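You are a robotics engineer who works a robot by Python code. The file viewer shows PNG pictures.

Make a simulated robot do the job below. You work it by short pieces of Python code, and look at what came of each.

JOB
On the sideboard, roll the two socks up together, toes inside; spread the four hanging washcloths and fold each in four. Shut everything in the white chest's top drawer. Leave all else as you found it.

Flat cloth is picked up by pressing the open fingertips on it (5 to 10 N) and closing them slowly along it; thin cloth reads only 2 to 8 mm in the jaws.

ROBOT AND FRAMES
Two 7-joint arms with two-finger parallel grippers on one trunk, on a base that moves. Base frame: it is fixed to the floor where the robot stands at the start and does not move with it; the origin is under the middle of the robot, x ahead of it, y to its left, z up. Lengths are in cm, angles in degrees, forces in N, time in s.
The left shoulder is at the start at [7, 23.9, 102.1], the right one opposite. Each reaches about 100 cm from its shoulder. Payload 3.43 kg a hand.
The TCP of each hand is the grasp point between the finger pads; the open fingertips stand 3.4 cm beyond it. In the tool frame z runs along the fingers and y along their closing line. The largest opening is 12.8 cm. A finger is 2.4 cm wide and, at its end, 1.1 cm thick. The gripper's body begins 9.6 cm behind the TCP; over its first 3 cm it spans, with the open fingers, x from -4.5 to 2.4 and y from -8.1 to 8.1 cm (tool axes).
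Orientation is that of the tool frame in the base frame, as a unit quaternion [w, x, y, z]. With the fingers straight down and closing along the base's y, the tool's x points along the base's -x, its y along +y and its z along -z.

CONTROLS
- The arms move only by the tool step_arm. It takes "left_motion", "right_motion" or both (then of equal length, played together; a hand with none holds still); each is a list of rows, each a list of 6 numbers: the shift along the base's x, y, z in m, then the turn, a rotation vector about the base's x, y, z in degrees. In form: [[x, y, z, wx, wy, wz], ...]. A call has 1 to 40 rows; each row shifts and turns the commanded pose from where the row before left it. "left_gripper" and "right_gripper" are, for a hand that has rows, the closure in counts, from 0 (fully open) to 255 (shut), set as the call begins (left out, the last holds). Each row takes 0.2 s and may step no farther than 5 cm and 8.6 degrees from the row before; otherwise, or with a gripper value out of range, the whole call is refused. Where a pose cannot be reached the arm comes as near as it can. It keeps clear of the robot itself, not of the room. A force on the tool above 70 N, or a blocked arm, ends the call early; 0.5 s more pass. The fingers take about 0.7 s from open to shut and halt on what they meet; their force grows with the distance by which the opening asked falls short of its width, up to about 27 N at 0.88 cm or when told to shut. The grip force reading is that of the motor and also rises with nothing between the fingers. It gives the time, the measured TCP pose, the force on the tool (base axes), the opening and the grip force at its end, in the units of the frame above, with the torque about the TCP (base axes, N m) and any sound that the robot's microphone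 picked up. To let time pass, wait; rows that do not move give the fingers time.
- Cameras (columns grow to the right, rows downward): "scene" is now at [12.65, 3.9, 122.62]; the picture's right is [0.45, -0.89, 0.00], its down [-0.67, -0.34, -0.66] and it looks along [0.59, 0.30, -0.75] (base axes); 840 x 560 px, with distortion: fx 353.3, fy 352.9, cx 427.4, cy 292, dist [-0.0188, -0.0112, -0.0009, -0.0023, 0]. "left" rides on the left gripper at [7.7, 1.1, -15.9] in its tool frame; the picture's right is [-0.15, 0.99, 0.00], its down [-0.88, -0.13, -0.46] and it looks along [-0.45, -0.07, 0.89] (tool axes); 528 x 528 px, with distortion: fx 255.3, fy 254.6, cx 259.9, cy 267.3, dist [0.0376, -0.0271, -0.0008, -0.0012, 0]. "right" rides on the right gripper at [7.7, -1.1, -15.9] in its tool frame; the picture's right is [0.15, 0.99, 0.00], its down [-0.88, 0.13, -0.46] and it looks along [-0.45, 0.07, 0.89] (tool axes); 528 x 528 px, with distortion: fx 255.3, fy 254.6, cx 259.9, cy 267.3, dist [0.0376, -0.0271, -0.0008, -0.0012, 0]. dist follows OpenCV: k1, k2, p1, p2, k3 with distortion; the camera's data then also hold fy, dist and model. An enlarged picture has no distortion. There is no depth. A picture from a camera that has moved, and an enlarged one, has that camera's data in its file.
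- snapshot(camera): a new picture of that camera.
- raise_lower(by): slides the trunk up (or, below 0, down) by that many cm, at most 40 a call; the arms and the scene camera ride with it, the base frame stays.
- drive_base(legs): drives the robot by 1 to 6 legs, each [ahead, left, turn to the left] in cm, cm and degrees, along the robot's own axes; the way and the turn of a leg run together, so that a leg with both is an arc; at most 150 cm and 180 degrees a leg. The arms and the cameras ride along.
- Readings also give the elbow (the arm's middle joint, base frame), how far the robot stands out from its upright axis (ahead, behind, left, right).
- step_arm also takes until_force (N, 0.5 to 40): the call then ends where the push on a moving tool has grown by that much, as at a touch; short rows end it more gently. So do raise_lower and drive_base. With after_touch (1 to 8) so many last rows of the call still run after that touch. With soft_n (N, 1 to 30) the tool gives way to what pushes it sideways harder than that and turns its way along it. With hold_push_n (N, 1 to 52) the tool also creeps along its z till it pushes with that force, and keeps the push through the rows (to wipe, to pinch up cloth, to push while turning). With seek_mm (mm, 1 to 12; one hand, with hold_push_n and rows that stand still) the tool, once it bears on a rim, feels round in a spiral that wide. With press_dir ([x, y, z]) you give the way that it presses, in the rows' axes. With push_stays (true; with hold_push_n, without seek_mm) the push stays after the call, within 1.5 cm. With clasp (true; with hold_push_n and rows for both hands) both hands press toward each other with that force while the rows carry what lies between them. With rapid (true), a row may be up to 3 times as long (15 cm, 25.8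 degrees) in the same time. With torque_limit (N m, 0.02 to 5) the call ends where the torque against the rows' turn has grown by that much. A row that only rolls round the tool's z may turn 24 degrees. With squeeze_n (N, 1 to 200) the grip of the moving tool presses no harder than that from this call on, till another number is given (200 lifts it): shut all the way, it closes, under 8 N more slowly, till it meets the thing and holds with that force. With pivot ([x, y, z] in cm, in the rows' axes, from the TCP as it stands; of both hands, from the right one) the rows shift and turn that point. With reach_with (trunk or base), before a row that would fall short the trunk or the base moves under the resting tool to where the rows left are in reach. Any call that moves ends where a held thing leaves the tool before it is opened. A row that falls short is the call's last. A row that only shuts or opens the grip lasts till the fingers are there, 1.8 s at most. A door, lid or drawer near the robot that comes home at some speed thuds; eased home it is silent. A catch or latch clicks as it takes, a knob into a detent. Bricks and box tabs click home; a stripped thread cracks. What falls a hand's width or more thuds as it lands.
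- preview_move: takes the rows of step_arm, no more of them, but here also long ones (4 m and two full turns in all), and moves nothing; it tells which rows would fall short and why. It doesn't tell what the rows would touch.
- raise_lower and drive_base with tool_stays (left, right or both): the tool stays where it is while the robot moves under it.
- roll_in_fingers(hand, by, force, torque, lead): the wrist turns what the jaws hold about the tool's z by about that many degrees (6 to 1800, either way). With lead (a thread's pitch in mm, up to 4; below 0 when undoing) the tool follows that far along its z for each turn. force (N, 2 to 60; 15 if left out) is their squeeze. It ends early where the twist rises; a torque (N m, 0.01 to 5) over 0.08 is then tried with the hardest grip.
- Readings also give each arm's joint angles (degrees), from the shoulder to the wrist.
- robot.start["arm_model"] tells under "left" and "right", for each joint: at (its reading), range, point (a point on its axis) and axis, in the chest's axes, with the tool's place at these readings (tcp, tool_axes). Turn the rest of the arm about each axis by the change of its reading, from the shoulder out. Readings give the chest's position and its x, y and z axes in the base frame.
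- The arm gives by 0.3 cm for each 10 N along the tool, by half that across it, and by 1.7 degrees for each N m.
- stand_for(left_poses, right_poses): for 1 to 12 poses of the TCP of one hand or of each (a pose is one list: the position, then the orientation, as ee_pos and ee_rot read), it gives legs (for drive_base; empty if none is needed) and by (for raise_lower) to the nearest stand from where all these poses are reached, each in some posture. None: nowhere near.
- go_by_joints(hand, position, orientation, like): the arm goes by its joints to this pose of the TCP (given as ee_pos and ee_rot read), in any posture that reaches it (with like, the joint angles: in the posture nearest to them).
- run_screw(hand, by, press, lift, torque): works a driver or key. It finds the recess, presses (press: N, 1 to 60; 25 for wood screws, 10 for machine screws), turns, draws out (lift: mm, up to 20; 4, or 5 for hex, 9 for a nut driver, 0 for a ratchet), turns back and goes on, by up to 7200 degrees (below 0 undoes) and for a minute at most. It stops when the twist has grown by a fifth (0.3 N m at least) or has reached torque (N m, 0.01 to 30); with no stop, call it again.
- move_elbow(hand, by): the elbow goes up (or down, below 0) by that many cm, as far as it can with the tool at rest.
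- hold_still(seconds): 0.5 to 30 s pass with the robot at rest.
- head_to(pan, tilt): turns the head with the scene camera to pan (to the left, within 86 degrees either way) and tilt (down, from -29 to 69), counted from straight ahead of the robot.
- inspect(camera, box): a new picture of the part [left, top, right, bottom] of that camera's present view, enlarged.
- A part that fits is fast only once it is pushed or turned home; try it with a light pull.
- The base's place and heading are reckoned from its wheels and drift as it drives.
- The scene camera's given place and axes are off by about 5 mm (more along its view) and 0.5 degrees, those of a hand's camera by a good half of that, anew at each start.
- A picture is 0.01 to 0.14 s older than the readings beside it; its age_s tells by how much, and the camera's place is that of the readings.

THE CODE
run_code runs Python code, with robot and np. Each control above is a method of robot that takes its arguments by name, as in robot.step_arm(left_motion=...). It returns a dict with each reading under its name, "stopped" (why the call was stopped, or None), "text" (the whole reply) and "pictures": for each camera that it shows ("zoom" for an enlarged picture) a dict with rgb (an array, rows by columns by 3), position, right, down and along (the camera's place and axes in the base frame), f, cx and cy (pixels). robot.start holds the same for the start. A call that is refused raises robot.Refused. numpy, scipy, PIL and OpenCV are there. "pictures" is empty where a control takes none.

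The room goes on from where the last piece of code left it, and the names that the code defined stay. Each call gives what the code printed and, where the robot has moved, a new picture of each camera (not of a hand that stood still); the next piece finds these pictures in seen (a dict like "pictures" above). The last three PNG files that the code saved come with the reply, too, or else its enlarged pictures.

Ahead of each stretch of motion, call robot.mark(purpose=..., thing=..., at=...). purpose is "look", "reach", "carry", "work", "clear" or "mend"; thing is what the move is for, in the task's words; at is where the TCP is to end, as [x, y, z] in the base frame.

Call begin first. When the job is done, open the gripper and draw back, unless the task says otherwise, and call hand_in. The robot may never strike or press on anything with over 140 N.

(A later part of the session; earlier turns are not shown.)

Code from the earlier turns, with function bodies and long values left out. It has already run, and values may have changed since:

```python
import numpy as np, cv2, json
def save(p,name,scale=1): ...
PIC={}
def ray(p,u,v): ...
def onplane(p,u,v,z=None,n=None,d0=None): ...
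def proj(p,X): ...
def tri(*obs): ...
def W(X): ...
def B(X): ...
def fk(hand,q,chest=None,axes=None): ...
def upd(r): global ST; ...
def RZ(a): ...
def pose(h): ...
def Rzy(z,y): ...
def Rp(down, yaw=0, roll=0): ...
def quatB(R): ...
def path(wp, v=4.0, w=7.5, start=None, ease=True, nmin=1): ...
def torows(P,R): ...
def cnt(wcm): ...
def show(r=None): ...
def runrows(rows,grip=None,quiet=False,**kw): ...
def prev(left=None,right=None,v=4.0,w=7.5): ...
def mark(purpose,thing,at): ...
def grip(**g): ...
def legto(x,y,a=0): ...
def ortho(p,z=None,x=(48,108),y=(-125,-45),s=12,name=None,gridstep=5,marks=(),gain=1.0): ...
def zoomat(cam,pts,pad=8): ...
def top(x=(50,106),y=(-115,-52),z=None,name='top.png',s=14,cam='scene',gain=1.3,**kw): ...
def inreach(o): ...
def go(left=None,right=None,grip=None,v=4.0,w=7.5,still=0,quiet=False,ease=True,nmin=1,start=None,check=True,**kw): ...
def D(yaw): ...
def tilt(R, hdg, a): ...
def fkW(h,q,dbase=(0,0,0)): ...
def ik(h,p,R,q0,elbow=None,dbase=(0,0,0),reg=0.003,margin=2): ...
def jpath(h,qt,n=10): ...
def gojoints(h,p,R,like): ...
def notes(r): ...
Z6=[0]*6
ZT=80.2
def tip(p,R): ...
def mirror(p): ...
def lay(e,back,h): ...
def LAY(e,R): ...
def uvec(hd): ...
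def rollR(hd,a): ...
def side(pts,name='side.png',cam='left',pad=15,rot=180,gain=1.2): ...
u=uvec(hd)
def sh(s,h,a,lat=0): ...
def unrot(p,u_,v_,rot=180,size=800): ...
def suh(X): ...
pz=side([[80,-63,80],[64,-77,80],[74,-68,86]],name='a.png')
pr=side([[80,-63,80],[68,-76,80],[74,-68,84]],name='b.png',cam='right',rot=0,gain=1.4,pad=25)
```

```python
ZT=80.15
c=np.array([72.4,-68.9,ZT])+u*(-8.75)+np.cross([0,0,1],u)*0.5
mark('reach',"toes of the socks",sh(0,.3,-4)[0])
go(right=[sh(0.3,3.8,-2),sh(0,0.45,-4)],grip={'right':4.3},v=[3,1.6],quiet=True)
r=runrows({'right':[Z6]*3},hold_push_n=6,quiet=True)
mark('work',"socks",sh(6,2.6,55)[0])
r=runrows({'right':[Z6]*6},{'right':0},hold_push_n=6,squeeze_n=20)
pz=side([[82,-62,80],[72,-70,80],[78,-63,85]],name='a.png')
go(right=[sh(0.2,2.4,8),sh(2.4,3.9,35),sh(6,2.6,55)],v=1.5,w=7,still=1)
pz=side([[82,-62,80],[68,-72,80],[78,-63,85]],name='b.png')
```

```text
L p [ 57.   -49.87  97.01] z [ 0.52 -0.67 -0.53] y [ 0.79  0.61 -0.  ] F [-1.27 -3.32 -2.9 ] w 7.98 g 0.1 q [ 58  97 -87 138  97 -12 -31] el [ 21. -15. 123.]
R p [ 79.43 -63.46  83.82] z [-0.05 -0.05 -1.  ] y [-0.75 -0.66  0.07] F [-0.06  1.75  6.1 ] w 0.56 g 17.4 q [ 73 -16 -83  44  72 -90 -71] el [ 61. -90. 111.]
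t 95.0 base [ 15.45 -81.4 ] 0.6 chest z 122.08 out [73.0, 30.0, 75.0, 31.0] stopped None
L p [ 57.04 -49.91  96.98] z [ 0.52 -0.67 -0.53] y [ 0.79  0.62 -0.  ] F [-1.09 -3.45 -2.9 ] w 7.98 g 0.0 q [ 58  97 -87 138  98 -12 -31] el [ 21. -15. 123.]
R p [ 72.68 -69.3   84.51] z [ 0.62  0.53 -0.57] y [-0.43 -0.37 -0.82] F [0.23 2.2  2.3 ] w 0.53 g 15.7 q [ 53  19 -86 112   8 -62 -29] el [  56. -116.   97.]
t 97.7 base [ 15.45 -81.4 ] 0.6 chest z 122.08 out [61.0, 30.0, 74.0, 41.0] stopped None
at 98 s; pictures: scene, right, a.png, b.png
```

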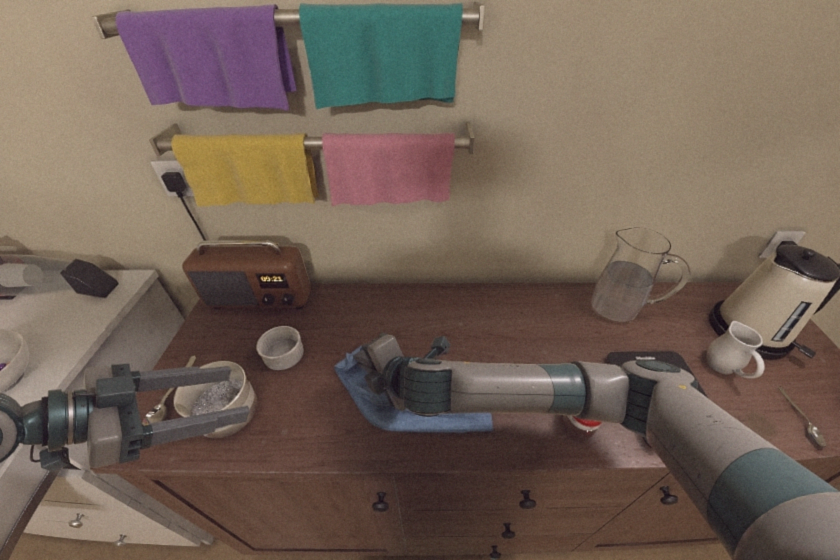

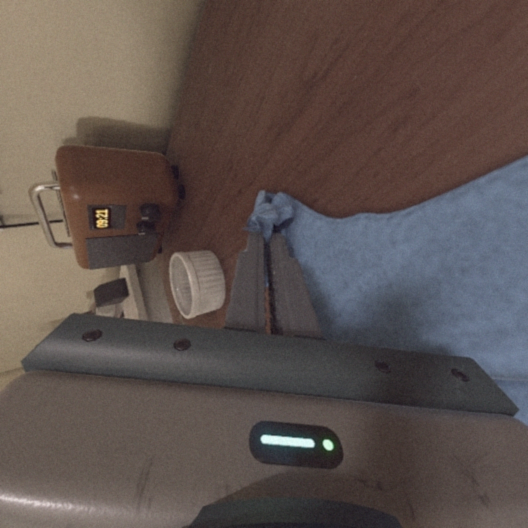

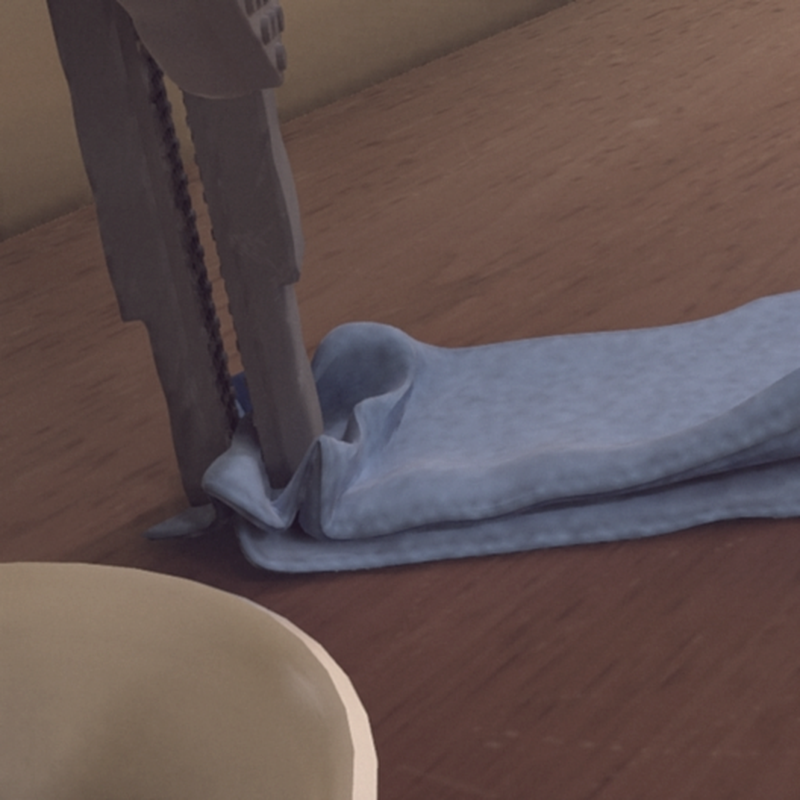

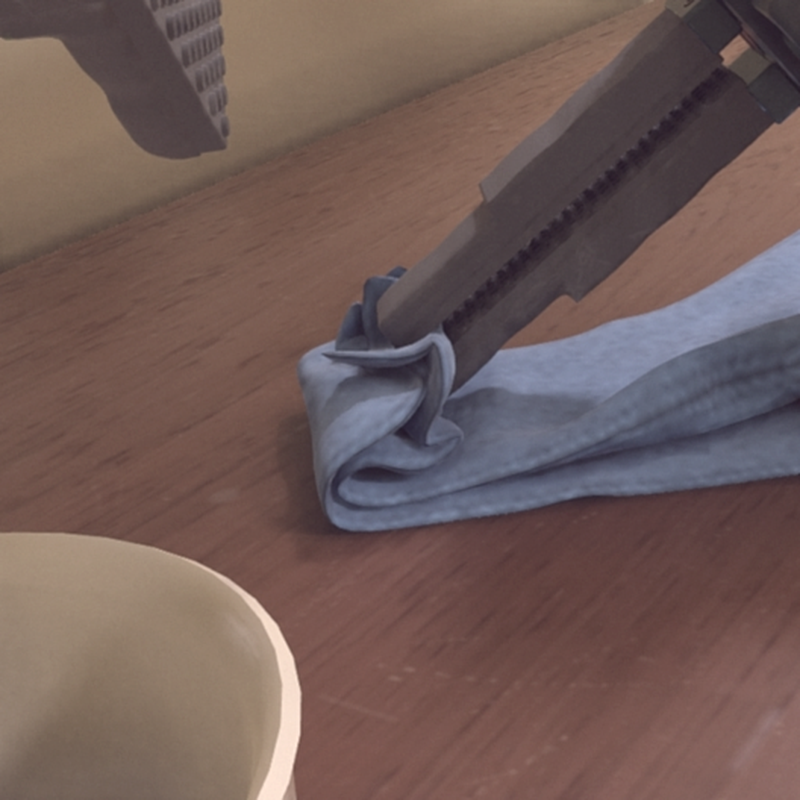

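```python
go(right=[sh(7.2,2.4,55)],v=1.0,quiet=True)
mark('clear',"socks",sh(12,8,40)[0])
go(right=[sh(6.8,3.05,55)],grip={'right':2.2},v=1,ease=False,quiet=True,check=False)
go(right=[sh(6.0,4.3,55),sh(8.5,5.3,55),sh(12,8,45)],grip={'right':5.5},v=[1.5,1.6,2.5],ease=False)
pz=side([[82,-62,80],[68,-72,80],[78,-63,85]],name='a.png')
pr=side([[78,-64,80],[68,-74,80],[74,-68,84]],name='b.png',cam='right',rot=0,gain=1.4,pad=25)
```

```text
L p [ 57.03 -49.93  96.99] z [ 0.52 -0.67 -0.53] y [ 0.79  0.62 -0.  ] F [-1.6  -2.94 -2.5 ] w 7.98 g 0.0 q [ 58  97 -87 138  98 -12 -31] el [ 21. -14. 123.]
R p [ 68.5  -73.04  90.59] z [ 0.53  0.46 -0.71] y [-0.54 -0.47 -0.7 ] F [-0.22  2.49  1.4 ] w 5.53 g 0.0 q [ 62  21 -85 125  26 -77 -30] el [  59. -117.  103.]
t 101.1 base [ 15.44 -81.4 ] 0.6 chest z 122.13 out [58.0, 30.0, 74.0, 43.0] stopped None
at 102 s; pictures: scene, right, a.png, b.png
```

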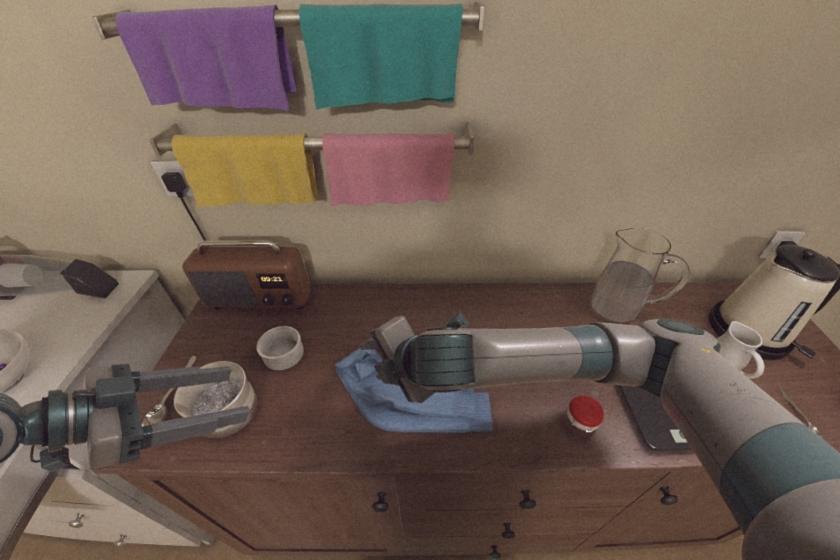

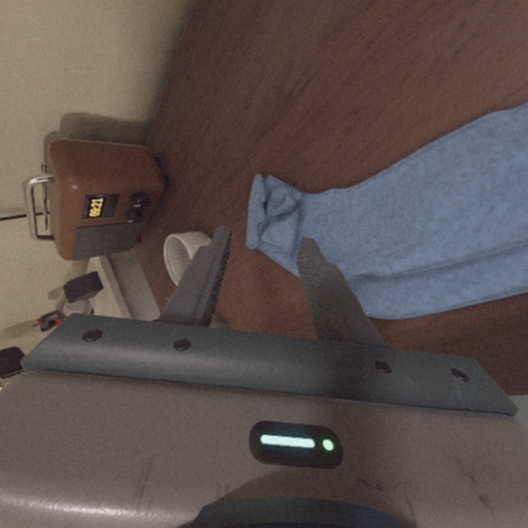

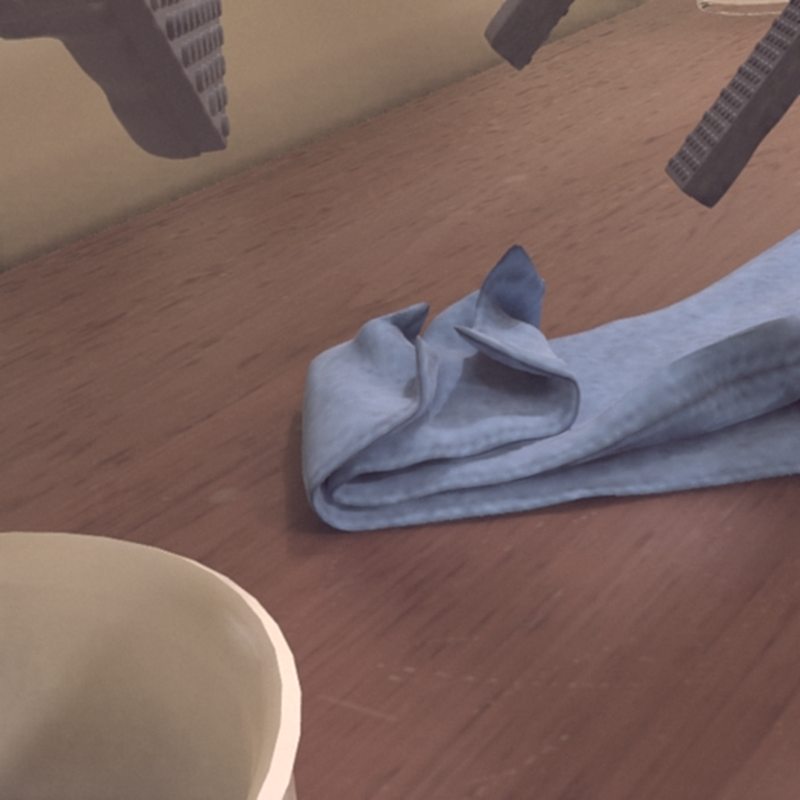

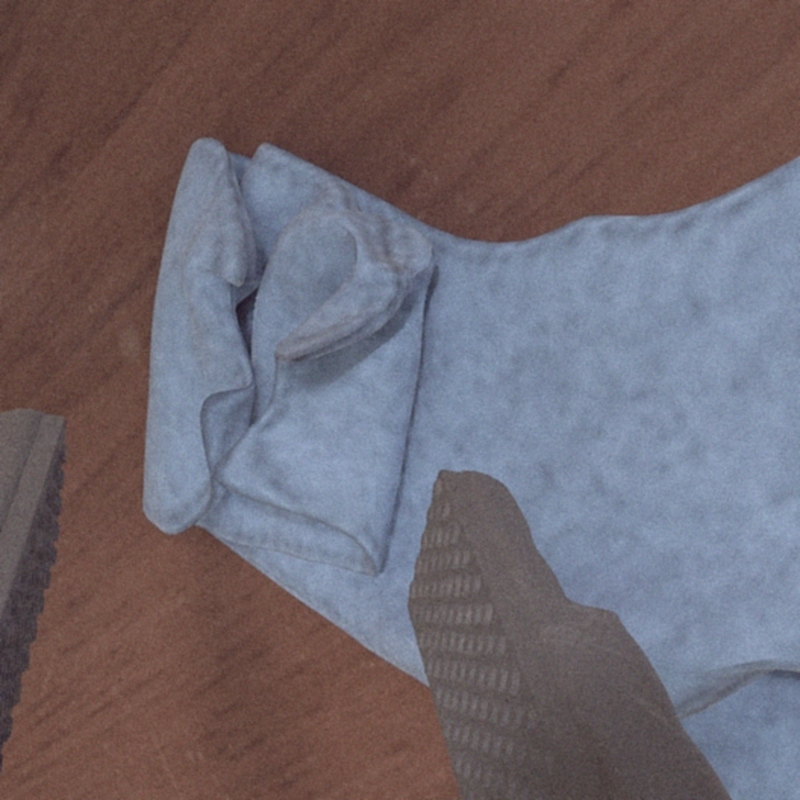

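```python
for n,a,b in [('B near point',(455,327),(222,485)),('B far point',(517,246),(277,358)),('B curl near',(578,400),(378,572)),('A far point',(430,305),(240,285)),('fold near',(312,495),(165,530)),('fold far',(305,365),(205,140))]:
    X,e=tri(unrot(pz,*a),unrot(pr,*b,rot=0));print(n,W(X),suh(X),e)
_=ortho(seen['right'],z=81,x=(58,86),y=(-88,-58),s=26,name='b.png',gridstep=2,gain=1.2)
PIC['t6']=top(x=(55,88),y=(-100,-55),s=20,z=81)
```

```text
B near point [ 72.38 -67.17  83.44] [ 7.63 -1.82  3.29] [0.21, 0.21]
B far point [ 73.01 -70.94  84.45] [9.63 1.44 4.3 ] [0.04, 0.04]
B curl near [ 69.44 -68.17  81.43] [10.5  -2.99  1.28] [0.15, 0.15]
A far point [ 75.35 -69.63  82.89] [7.   1.99 2.74] [0.04, 0.04]
fold near [ 73.4  -62.21  80.89] [ 3.61 -4.9   0.74] [0.36, 0.36]
fold far [ 79.56 -68.72  80.8 ] [3.23 4.06 0.65] [0.24, 0.24]
at 102 s; pictures: b.png, top.png
```

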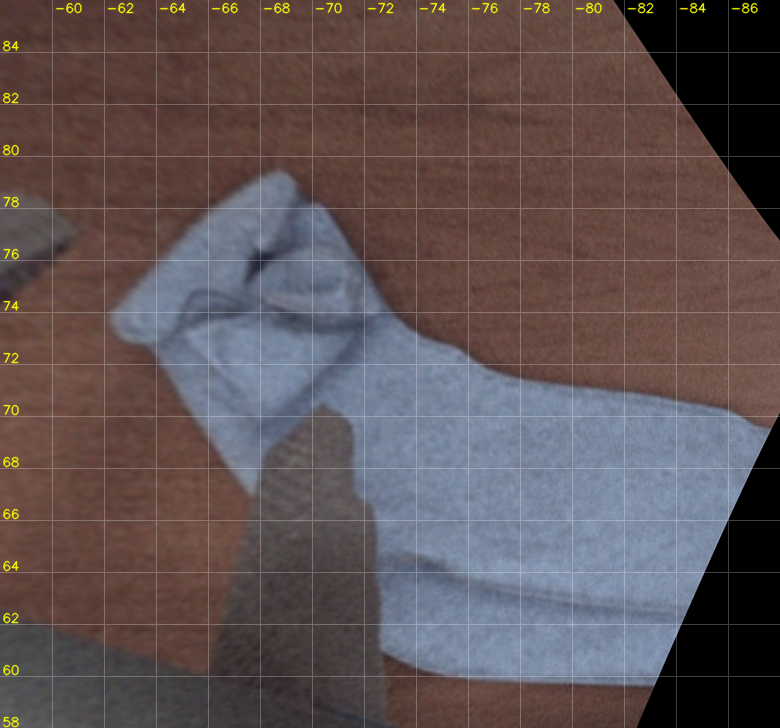

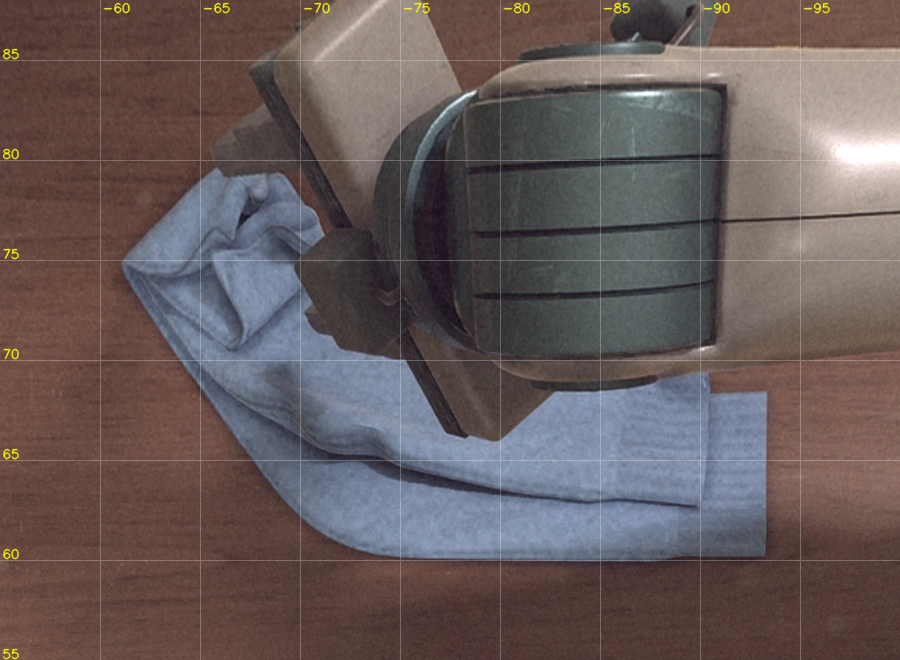

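```python
mark('mend',"toe of the upper sock",sh(9.8,1.7,0)[0])
go(right=[sh(10.0,6.0,8),sh(9.8,1.7,0)],grip={'right':3.0},v=[3,1.8],quiet=True)
pz=side([[78,-64,80],[67,-73,80],[72,-68,85]],name='a.png')
grip(right=0,n=6,squeeze_n=7)
pz=side([[78,-64,80],[67,-73,80],[72,-68,85]],name='b.png')
```

```text
L p [ 57.03 -49.88  96.99] z [ 0.52 -0.67 -0.53] y [ 0.79  0.62 -0.  ] F [-1.33 -3.1  -2.7 ] w 7.98 g 0.1 q [ 58  97 -87 138  98 -12 -31] el [ 21. -15. 123.]
R p [ 71.91 -69.99  85.23] z [ 0.    0.01 -1.  ] y [-0.76 -0.65 -0.01] F [0.21 2.61 1.4 ] w 0.28 g 9.4 q [ 71   2 -84  84  70 -92 -50] el [  63. -103.  108.]
t 107.0 base [ 15.44 -81.4 ] 0.6 chest z 122.13 out [65.0, 30.0, 74.0, 30.0] stopped None
at 107 s; pictures: scene, right, a.png, b.png
```

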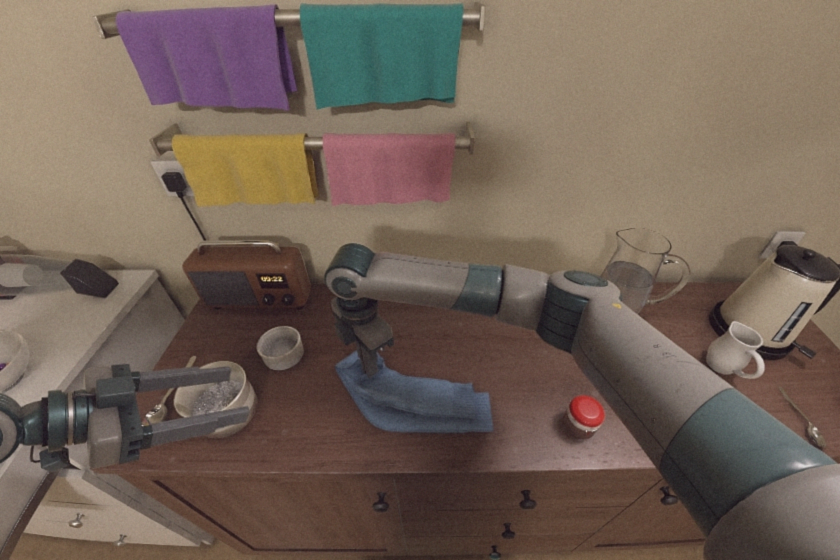

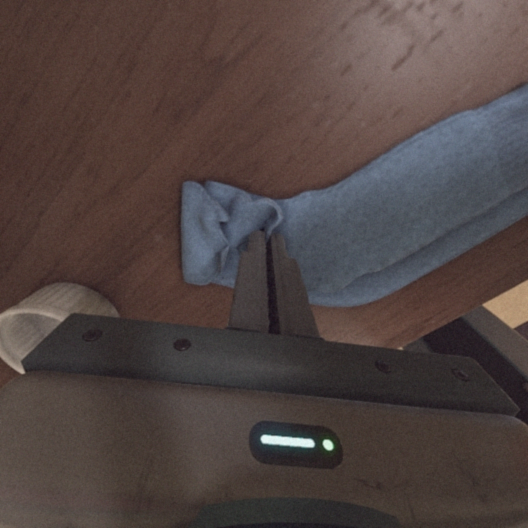

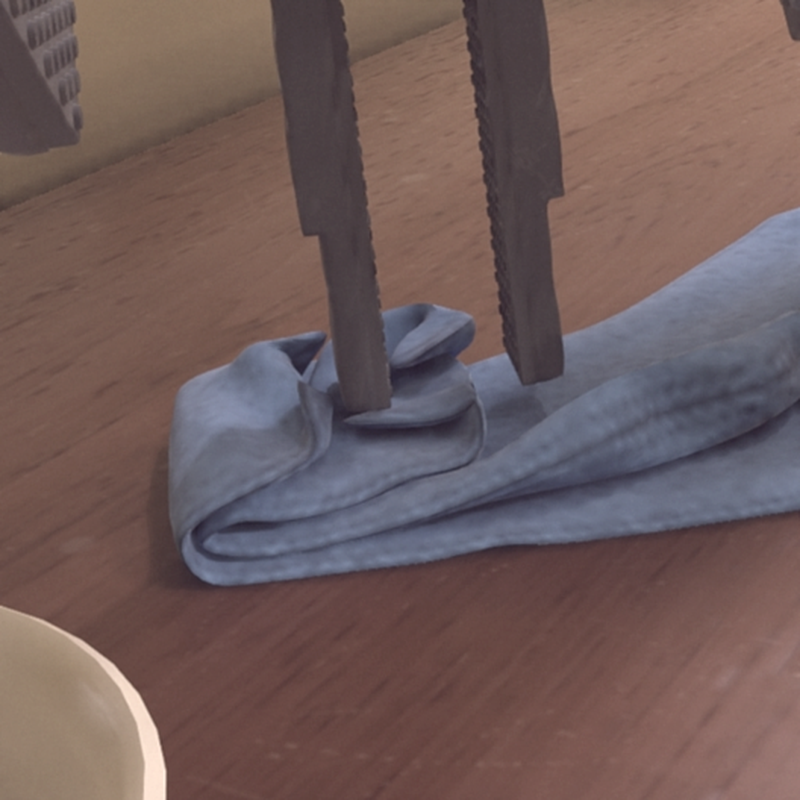

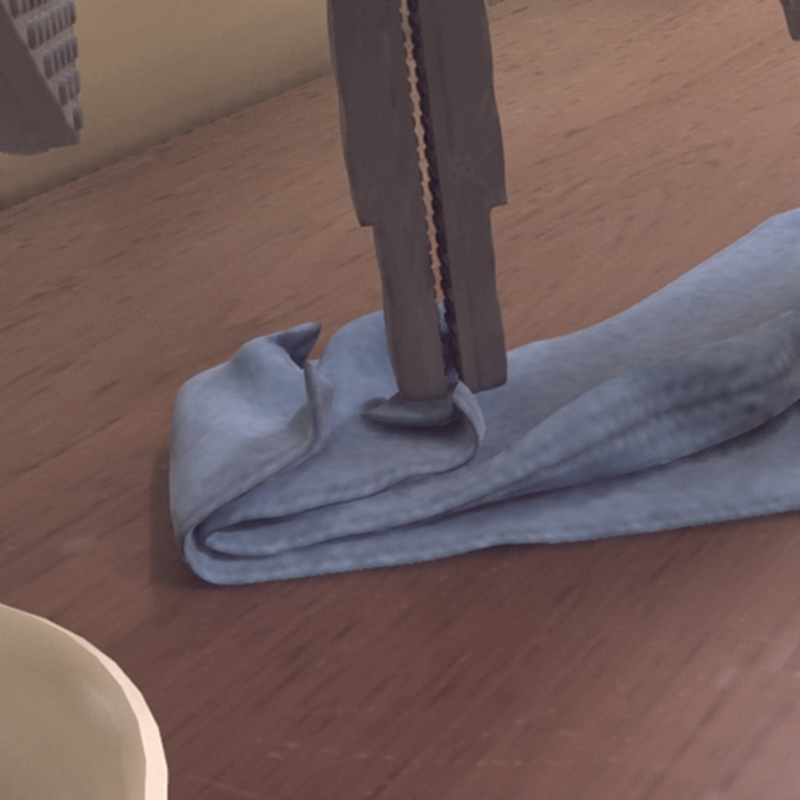

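```python
mark('mend',"toe of the upper sock",sh(-3.2,1.6,15)[0])
go(right=[sh(8.0,5.6,3),sh(3.8,7.3,8),sh(-0.8,5.6,13),sh(-3.3,1.7,15)],v=1.8,still=1)
pz=side([[84,-60,80],[70,-71,80],[78,-63,85]],name='a.png')
pr=side([[84,-60,80],[74,-69,80],[78,-63,83]],name='b.png',cam='right',rot=0,gain=1.4,pad=25)
```

```text
L p [ 57.02 -49.87  96.99] z [ 0.52 -0.67 -0.53] y [ 0.79  0.62 -0.  ] F [-1.64 -3.14 -2.7 ] w 7.98 g 0.2 q [ 58  97 -87 138  97 -12 -31] el [ 21. -15. 123.]
R p [ 81.2  -61.88  85.06] z [ 0.19  0.16 -0.97] y [-0.73 -0.64 -0.25] F [-0.24  2.39  1.2 ] w 0.28 g 9.1 q [ 71  -7 -83  65  62 -78 -59] el [ 62. -97. 109.]
t 109.8 base [ 15.44 -81.4 ] 0.6 chest z 122.13 out [71.0, 30.0, 75.0, 30.0] stopped None
at 110 s; pictures: scene, right, a.png, b.png
```

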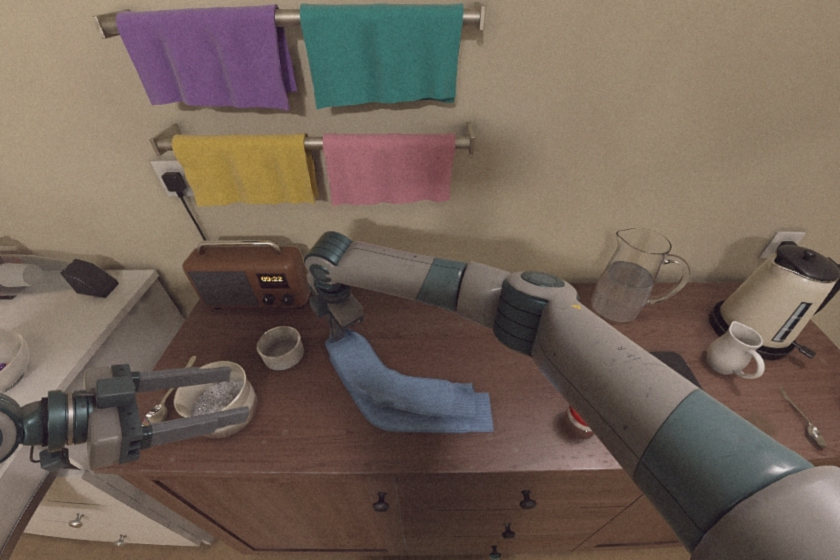

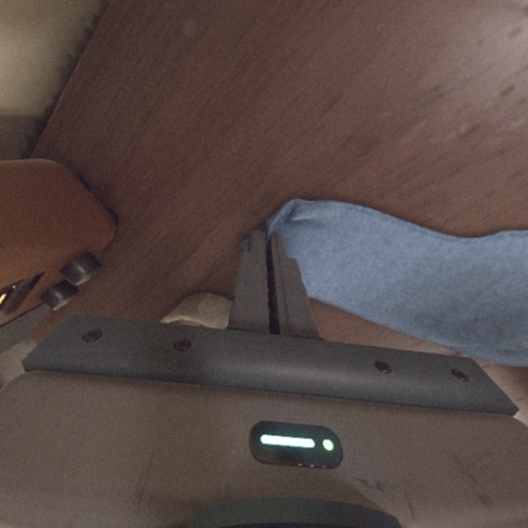

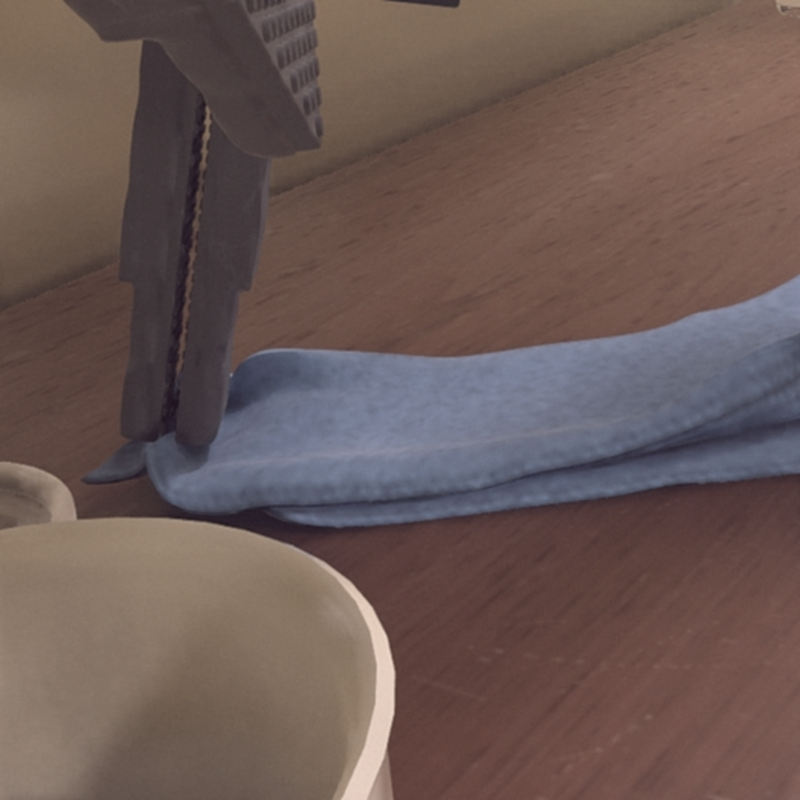

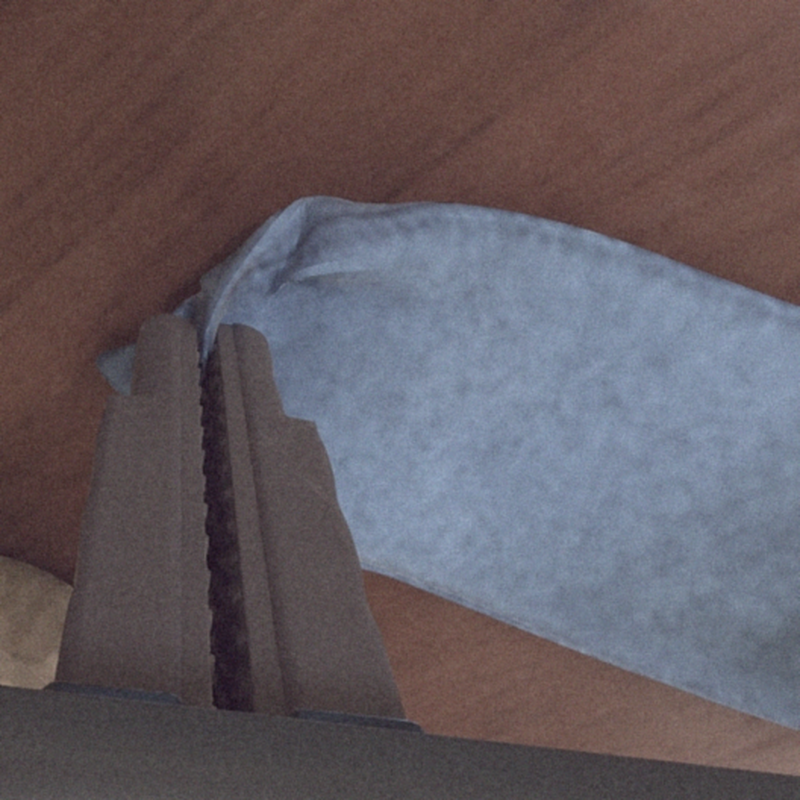

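```python
mark('work',"socks",sh(2,2.0,58)[0])
go(right=[sh(-2.6,3.0,25),sh(-0.6,3.4,45),sh(2.0,2.0,58)],v=1.3,w=7,still=1,quiet=True)
pz=side([[84,-60,80],[72,-70,80],[78,-63,85]],name='a.png')
mark('clear',"socks",sh(7,7,45)[0])
go(right=[sh(1.6,2.7,58)],grip={'right':2.0},v=1,ease=False,quiet=True,check=False)
go(right=[sh(1.0,3.7,58),sh(3.5,4.6,58),sh(6,7,45)],grip={'right':4.5},v=[1.5,1.6,2.5],ease=False)
pz=side([[84,-60,80],[72,-70,80],[78,-63,85]],name='b.png')
pr=side([[83,-61,80],[74,-69,80],[78,-63,83]],name='c.png',cam='right',rot=0,gain=1.4,pad=25)
```

```text
L p [ 57.03 -49.93  97.  ] z [ 0.52 -0.67 -0.53] y [ 0.79  0.61 -0.  ] F [-1.39 -2.89 -3.  ] w 7.98 g 0.1 q [ 58  97 -87 138  98 -12 -31] el [ 21. -15. 123.]
R p [ 73.01 -69.14  89.54] z [ 0.53  0.46 -0.71] y [-0.54 -0.46 -0.7 ] F [0.09 2.53 1.3 ] w 4.48 g 0.1 q [ 62  16 -84 114  28 -72 -33] el [  60. -114.  103.]
t 114.6 base [ 15.44 -81.4 ] 0.6 chest z 122.12 out [62.0, 30.0, 74.0, 39.0] stopped None
at 115 s; pictures: scene, right, a.png, b.png, c.png
```

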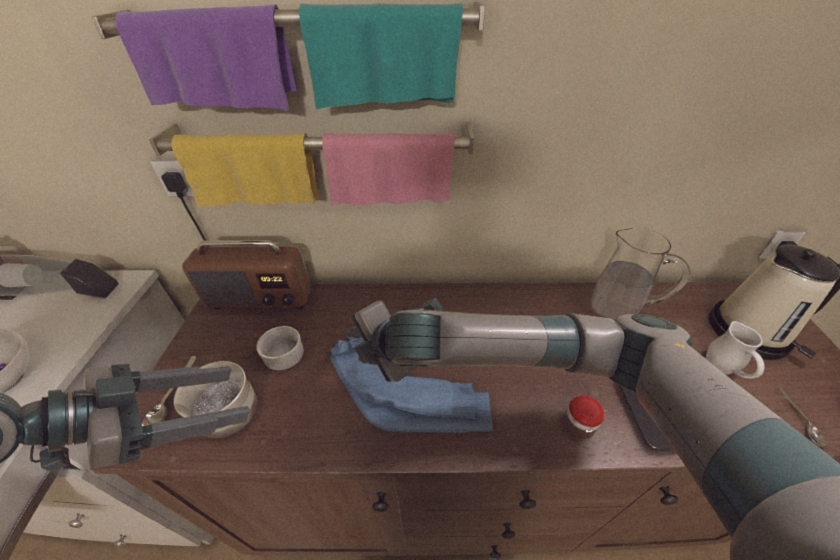

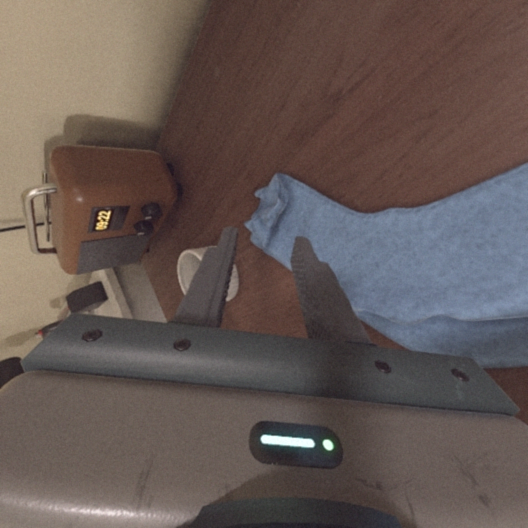

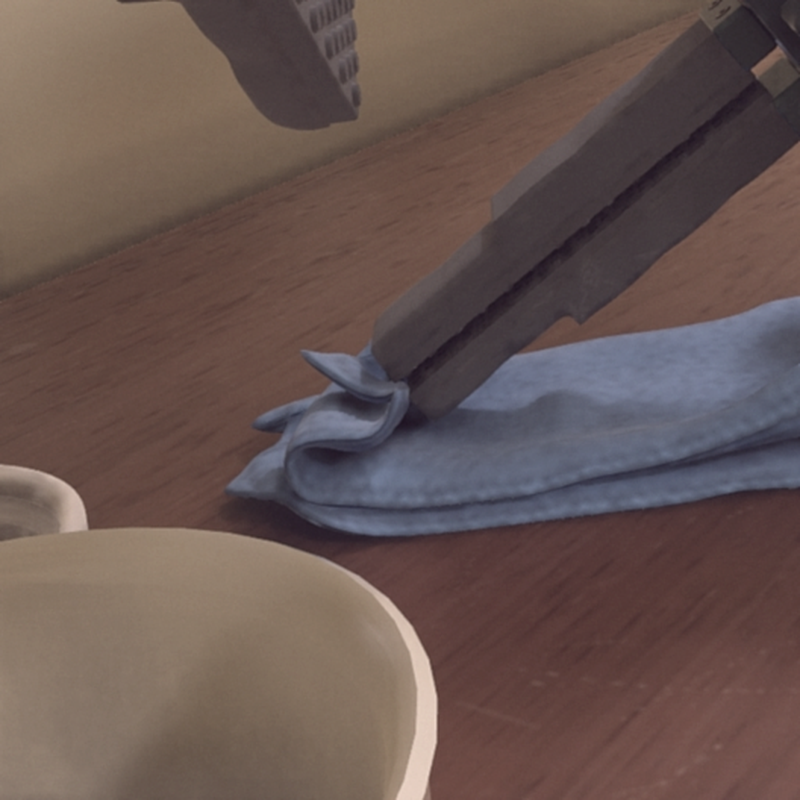

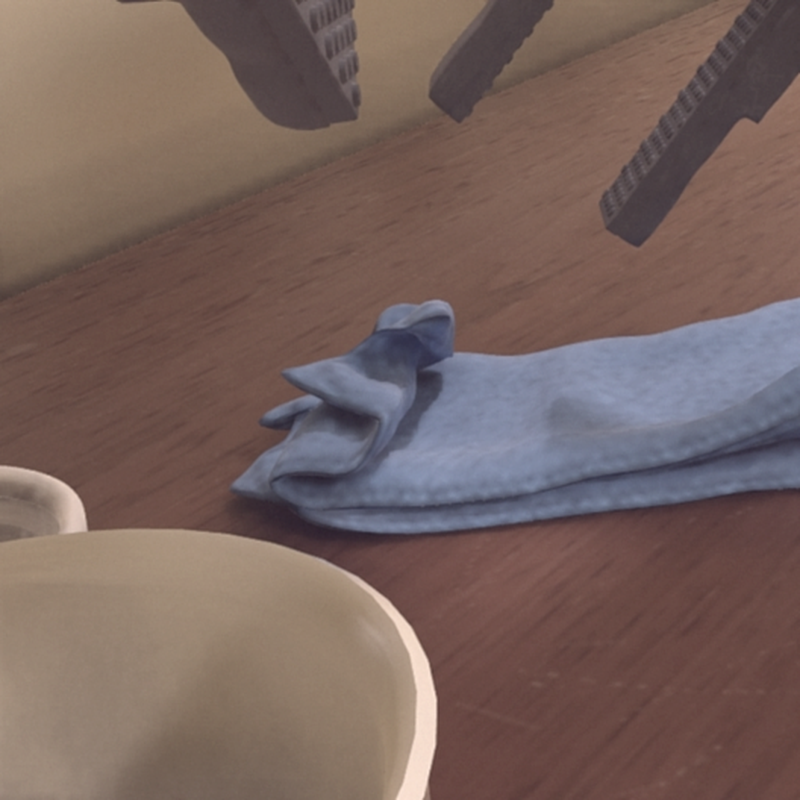

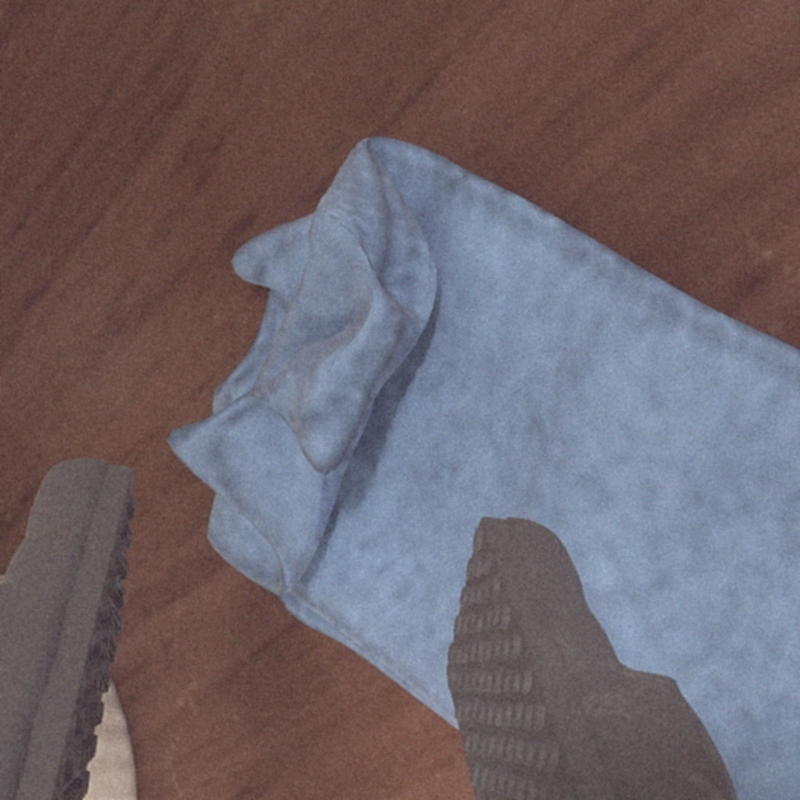

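```python
for n,a,b in [('A far point',(260,420),(232,262)),('A near point',(231,489),(214,405)),('B near point',(281,375),(167,437)),('B fold far',(450,350),(367,140))]:
    X,e=tri(unrot(pz,*a),unrot(pr,*b,rot=0));print(n,W(X),suh(X),e)
mark('reach',"toes of the socks",sh(-1.3,.4,-4)[0])
go(right=[sh(-0.3,5.8,8),sh(-1.2,3.2,-2),sh(-1.3,0.5,-4)],grip={'right':3.4},v=[3,2.5,1.6],quiet=True)
r=runrows({'right':[Z6]*3},hold_push_n=5,quiet=True)
pz=side([[84,-60,80],[74,-68,80],[78,-63,84]],name='a.png')
mark('work',"socks",sh(5,2.6,55)[0])
r=runrows({'right':[Z6]*6},{'right':0},hold_push_n=5,squeeze_n=14)
pz=side([[84,-60,80],[74,-68,80],[78,-63,84]],name='b.png')
go(right=[sh(-1.1,2.5,8),sh(1.2,4.0,35),sh(5.2,2.8,55)],v=1.5,w=7,still=1)
pz=side([[83,-61,80],[69,-72,80],[78,-63,85]],name='c.png')
```

```text
A far point [ 82.02 -63.93  80.63] [-1.77  2.06  0.48] [0.07, 0.07]
A near point [ 80.42 -61.43  80.19] [-2.2  -0.88  0.04] [0.08, 0.08]
B near point [ 79.34 -62.58  82.84] [-0.63 -0.72  2.69] [0.05, 0.05]
B fold far [ 80.46 -68.88  81.23] [2.65 4.77 1.08] [0.82, 0.82]
L p [ 57.02 -49.86  96.99] z [ 0.52 -0.67 -0.53] y [ 0.79  0.62 -0.  ] F [-1.43 -3.08 -2.9 ] w 7.98 g 0.3 q [ 58  97 -87 138  97 -12 -31] el [ 21. -15. 123.]
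R p [ 80.54 -62.49  84.17] z [-0.05 -0.05 -1.  ] y [-0.75 -0.66  0.08] F [-0.3   1.59  4.5 ] w 0.03 g 0.8 q [ 74 -20 -83  36  72 -89 -76] el [ 60. -87. 112.]
t 123.9 base [ 15.44 -81.4 ] 0.6 chest z 122.11 out [75.0, 30.0, 75.0, 31.0] stopped None
L p [ 57.03 -49.91  96.99] z [ 0.52 -0.67 -0.53] y [ 0.79  0.62 -0.  ] F [-1.45 -3.18 -2.7 ] w 7.98 g 0.0 q [ 58  97 -87 138  98 -12 -31] el [ 21. -14. 123.]
R p [ 73.27 -68.76  84.73] z [ 0.62  0.54 -0.57] y [-0.43 -0.37 -0.82] F [-0.    2.04  1.8 ] w 0.03 g 0.0 q [ 53  18 -86 111   9 -61 -30] el [  56. -115.   97.]
t 126.6 base [ 15.44 -81.4 ] 0.6 chest z 122.13 out [61.0, 30.0, 74.0, 40.0] stopped None
at 127 s; pictures: scene, right, a.png, b.png, c.png
```

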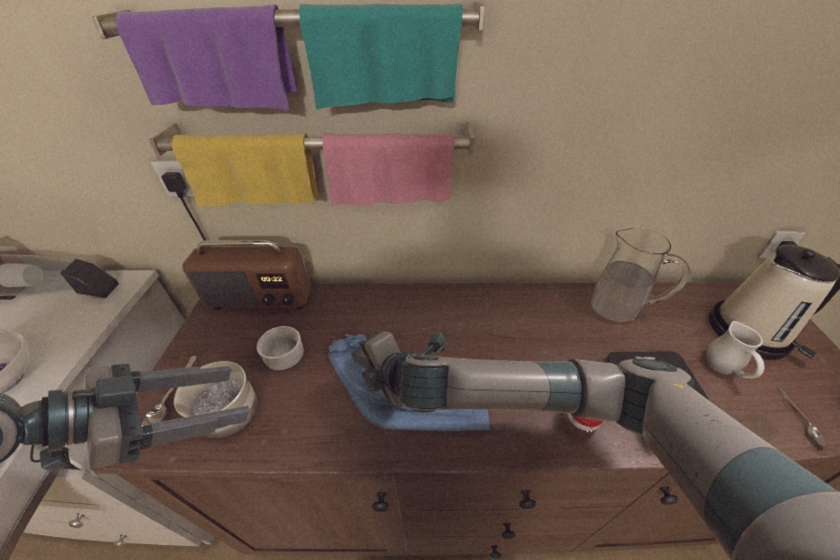

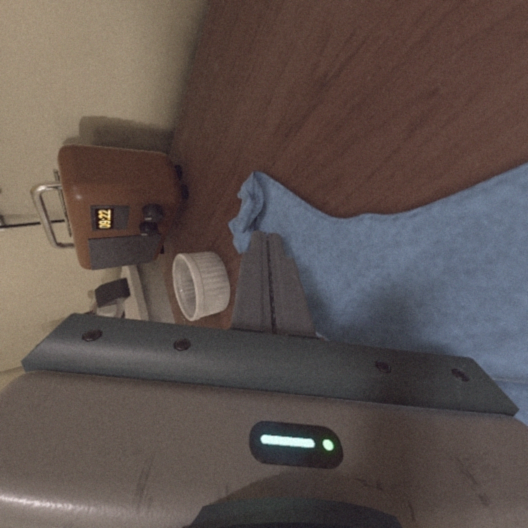

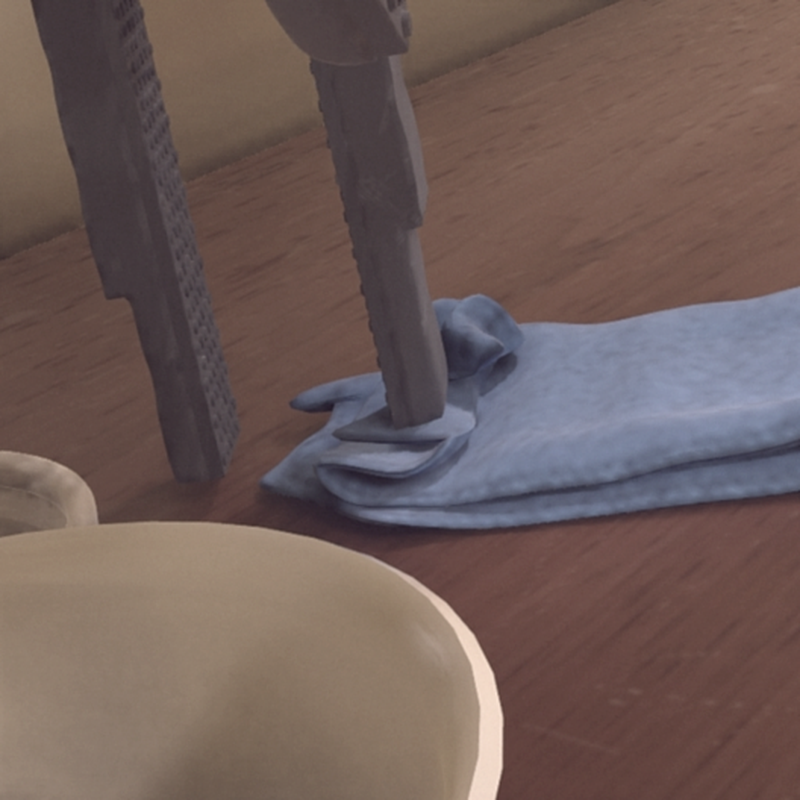

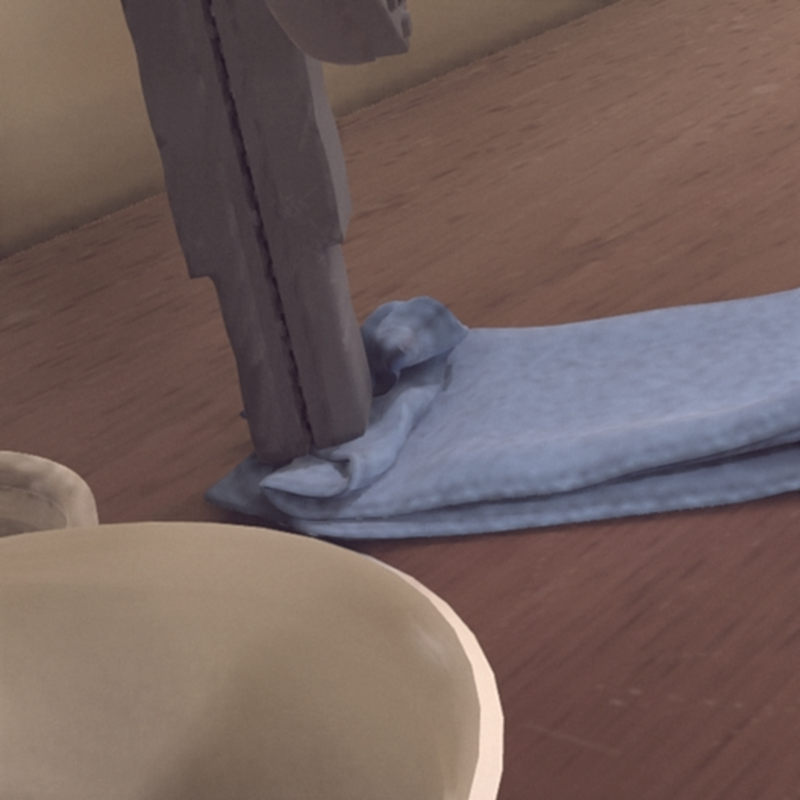

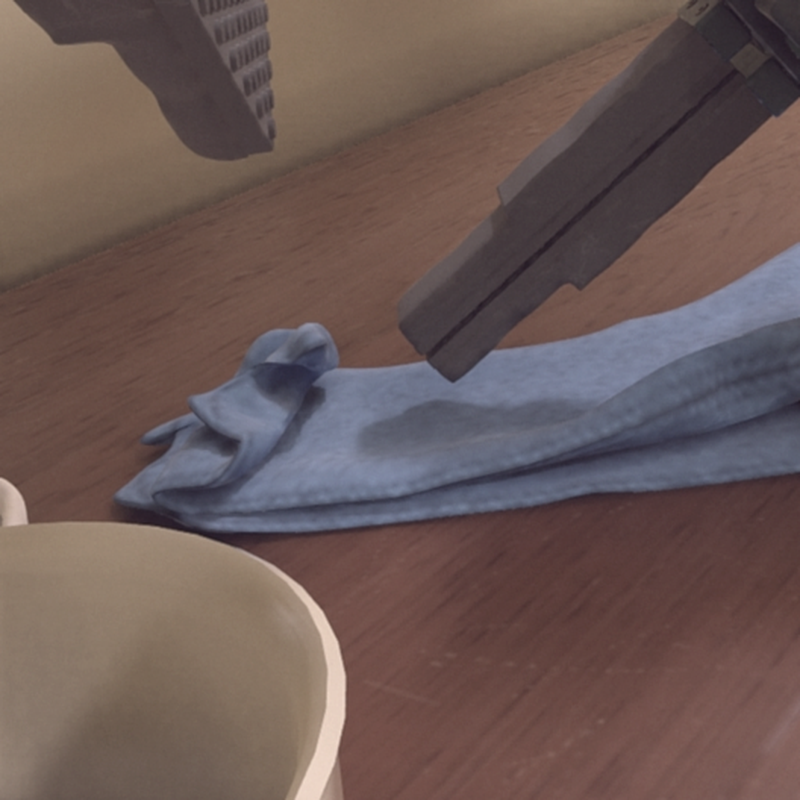

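```python
pr=side([[84,-60,80],[76,-68,80],[79,-63,83]],name='a.png',cam='right',rot=0,gain=1.4,pad=20)
print('A near pt',suh(onplane(*unrot(pz,114,500),z=ZT+.1)),'A far pt',suh(onplane(*unrot(pz,140,440),z=ZT+.5)))
zs=zoomat('scene',[[85,-58,80],[72,-72,80]],pad=3)
for n,(a,b) in {}.items(): pass
_=ortho(zs,z=81,x=(70,88),y=(-76,-56),s=36,name='b.png',gridstep=2,gain=1.5,marks=[c+u*k+[0.25,0.75,0] for k in(-4,-2,0,2)])
```

```text
A near pt [-3.42 -1.24  0.1 ] A far pt [-3.06  1.52  0.5 ]
at 127 s; pictures: a.png, b.png
```

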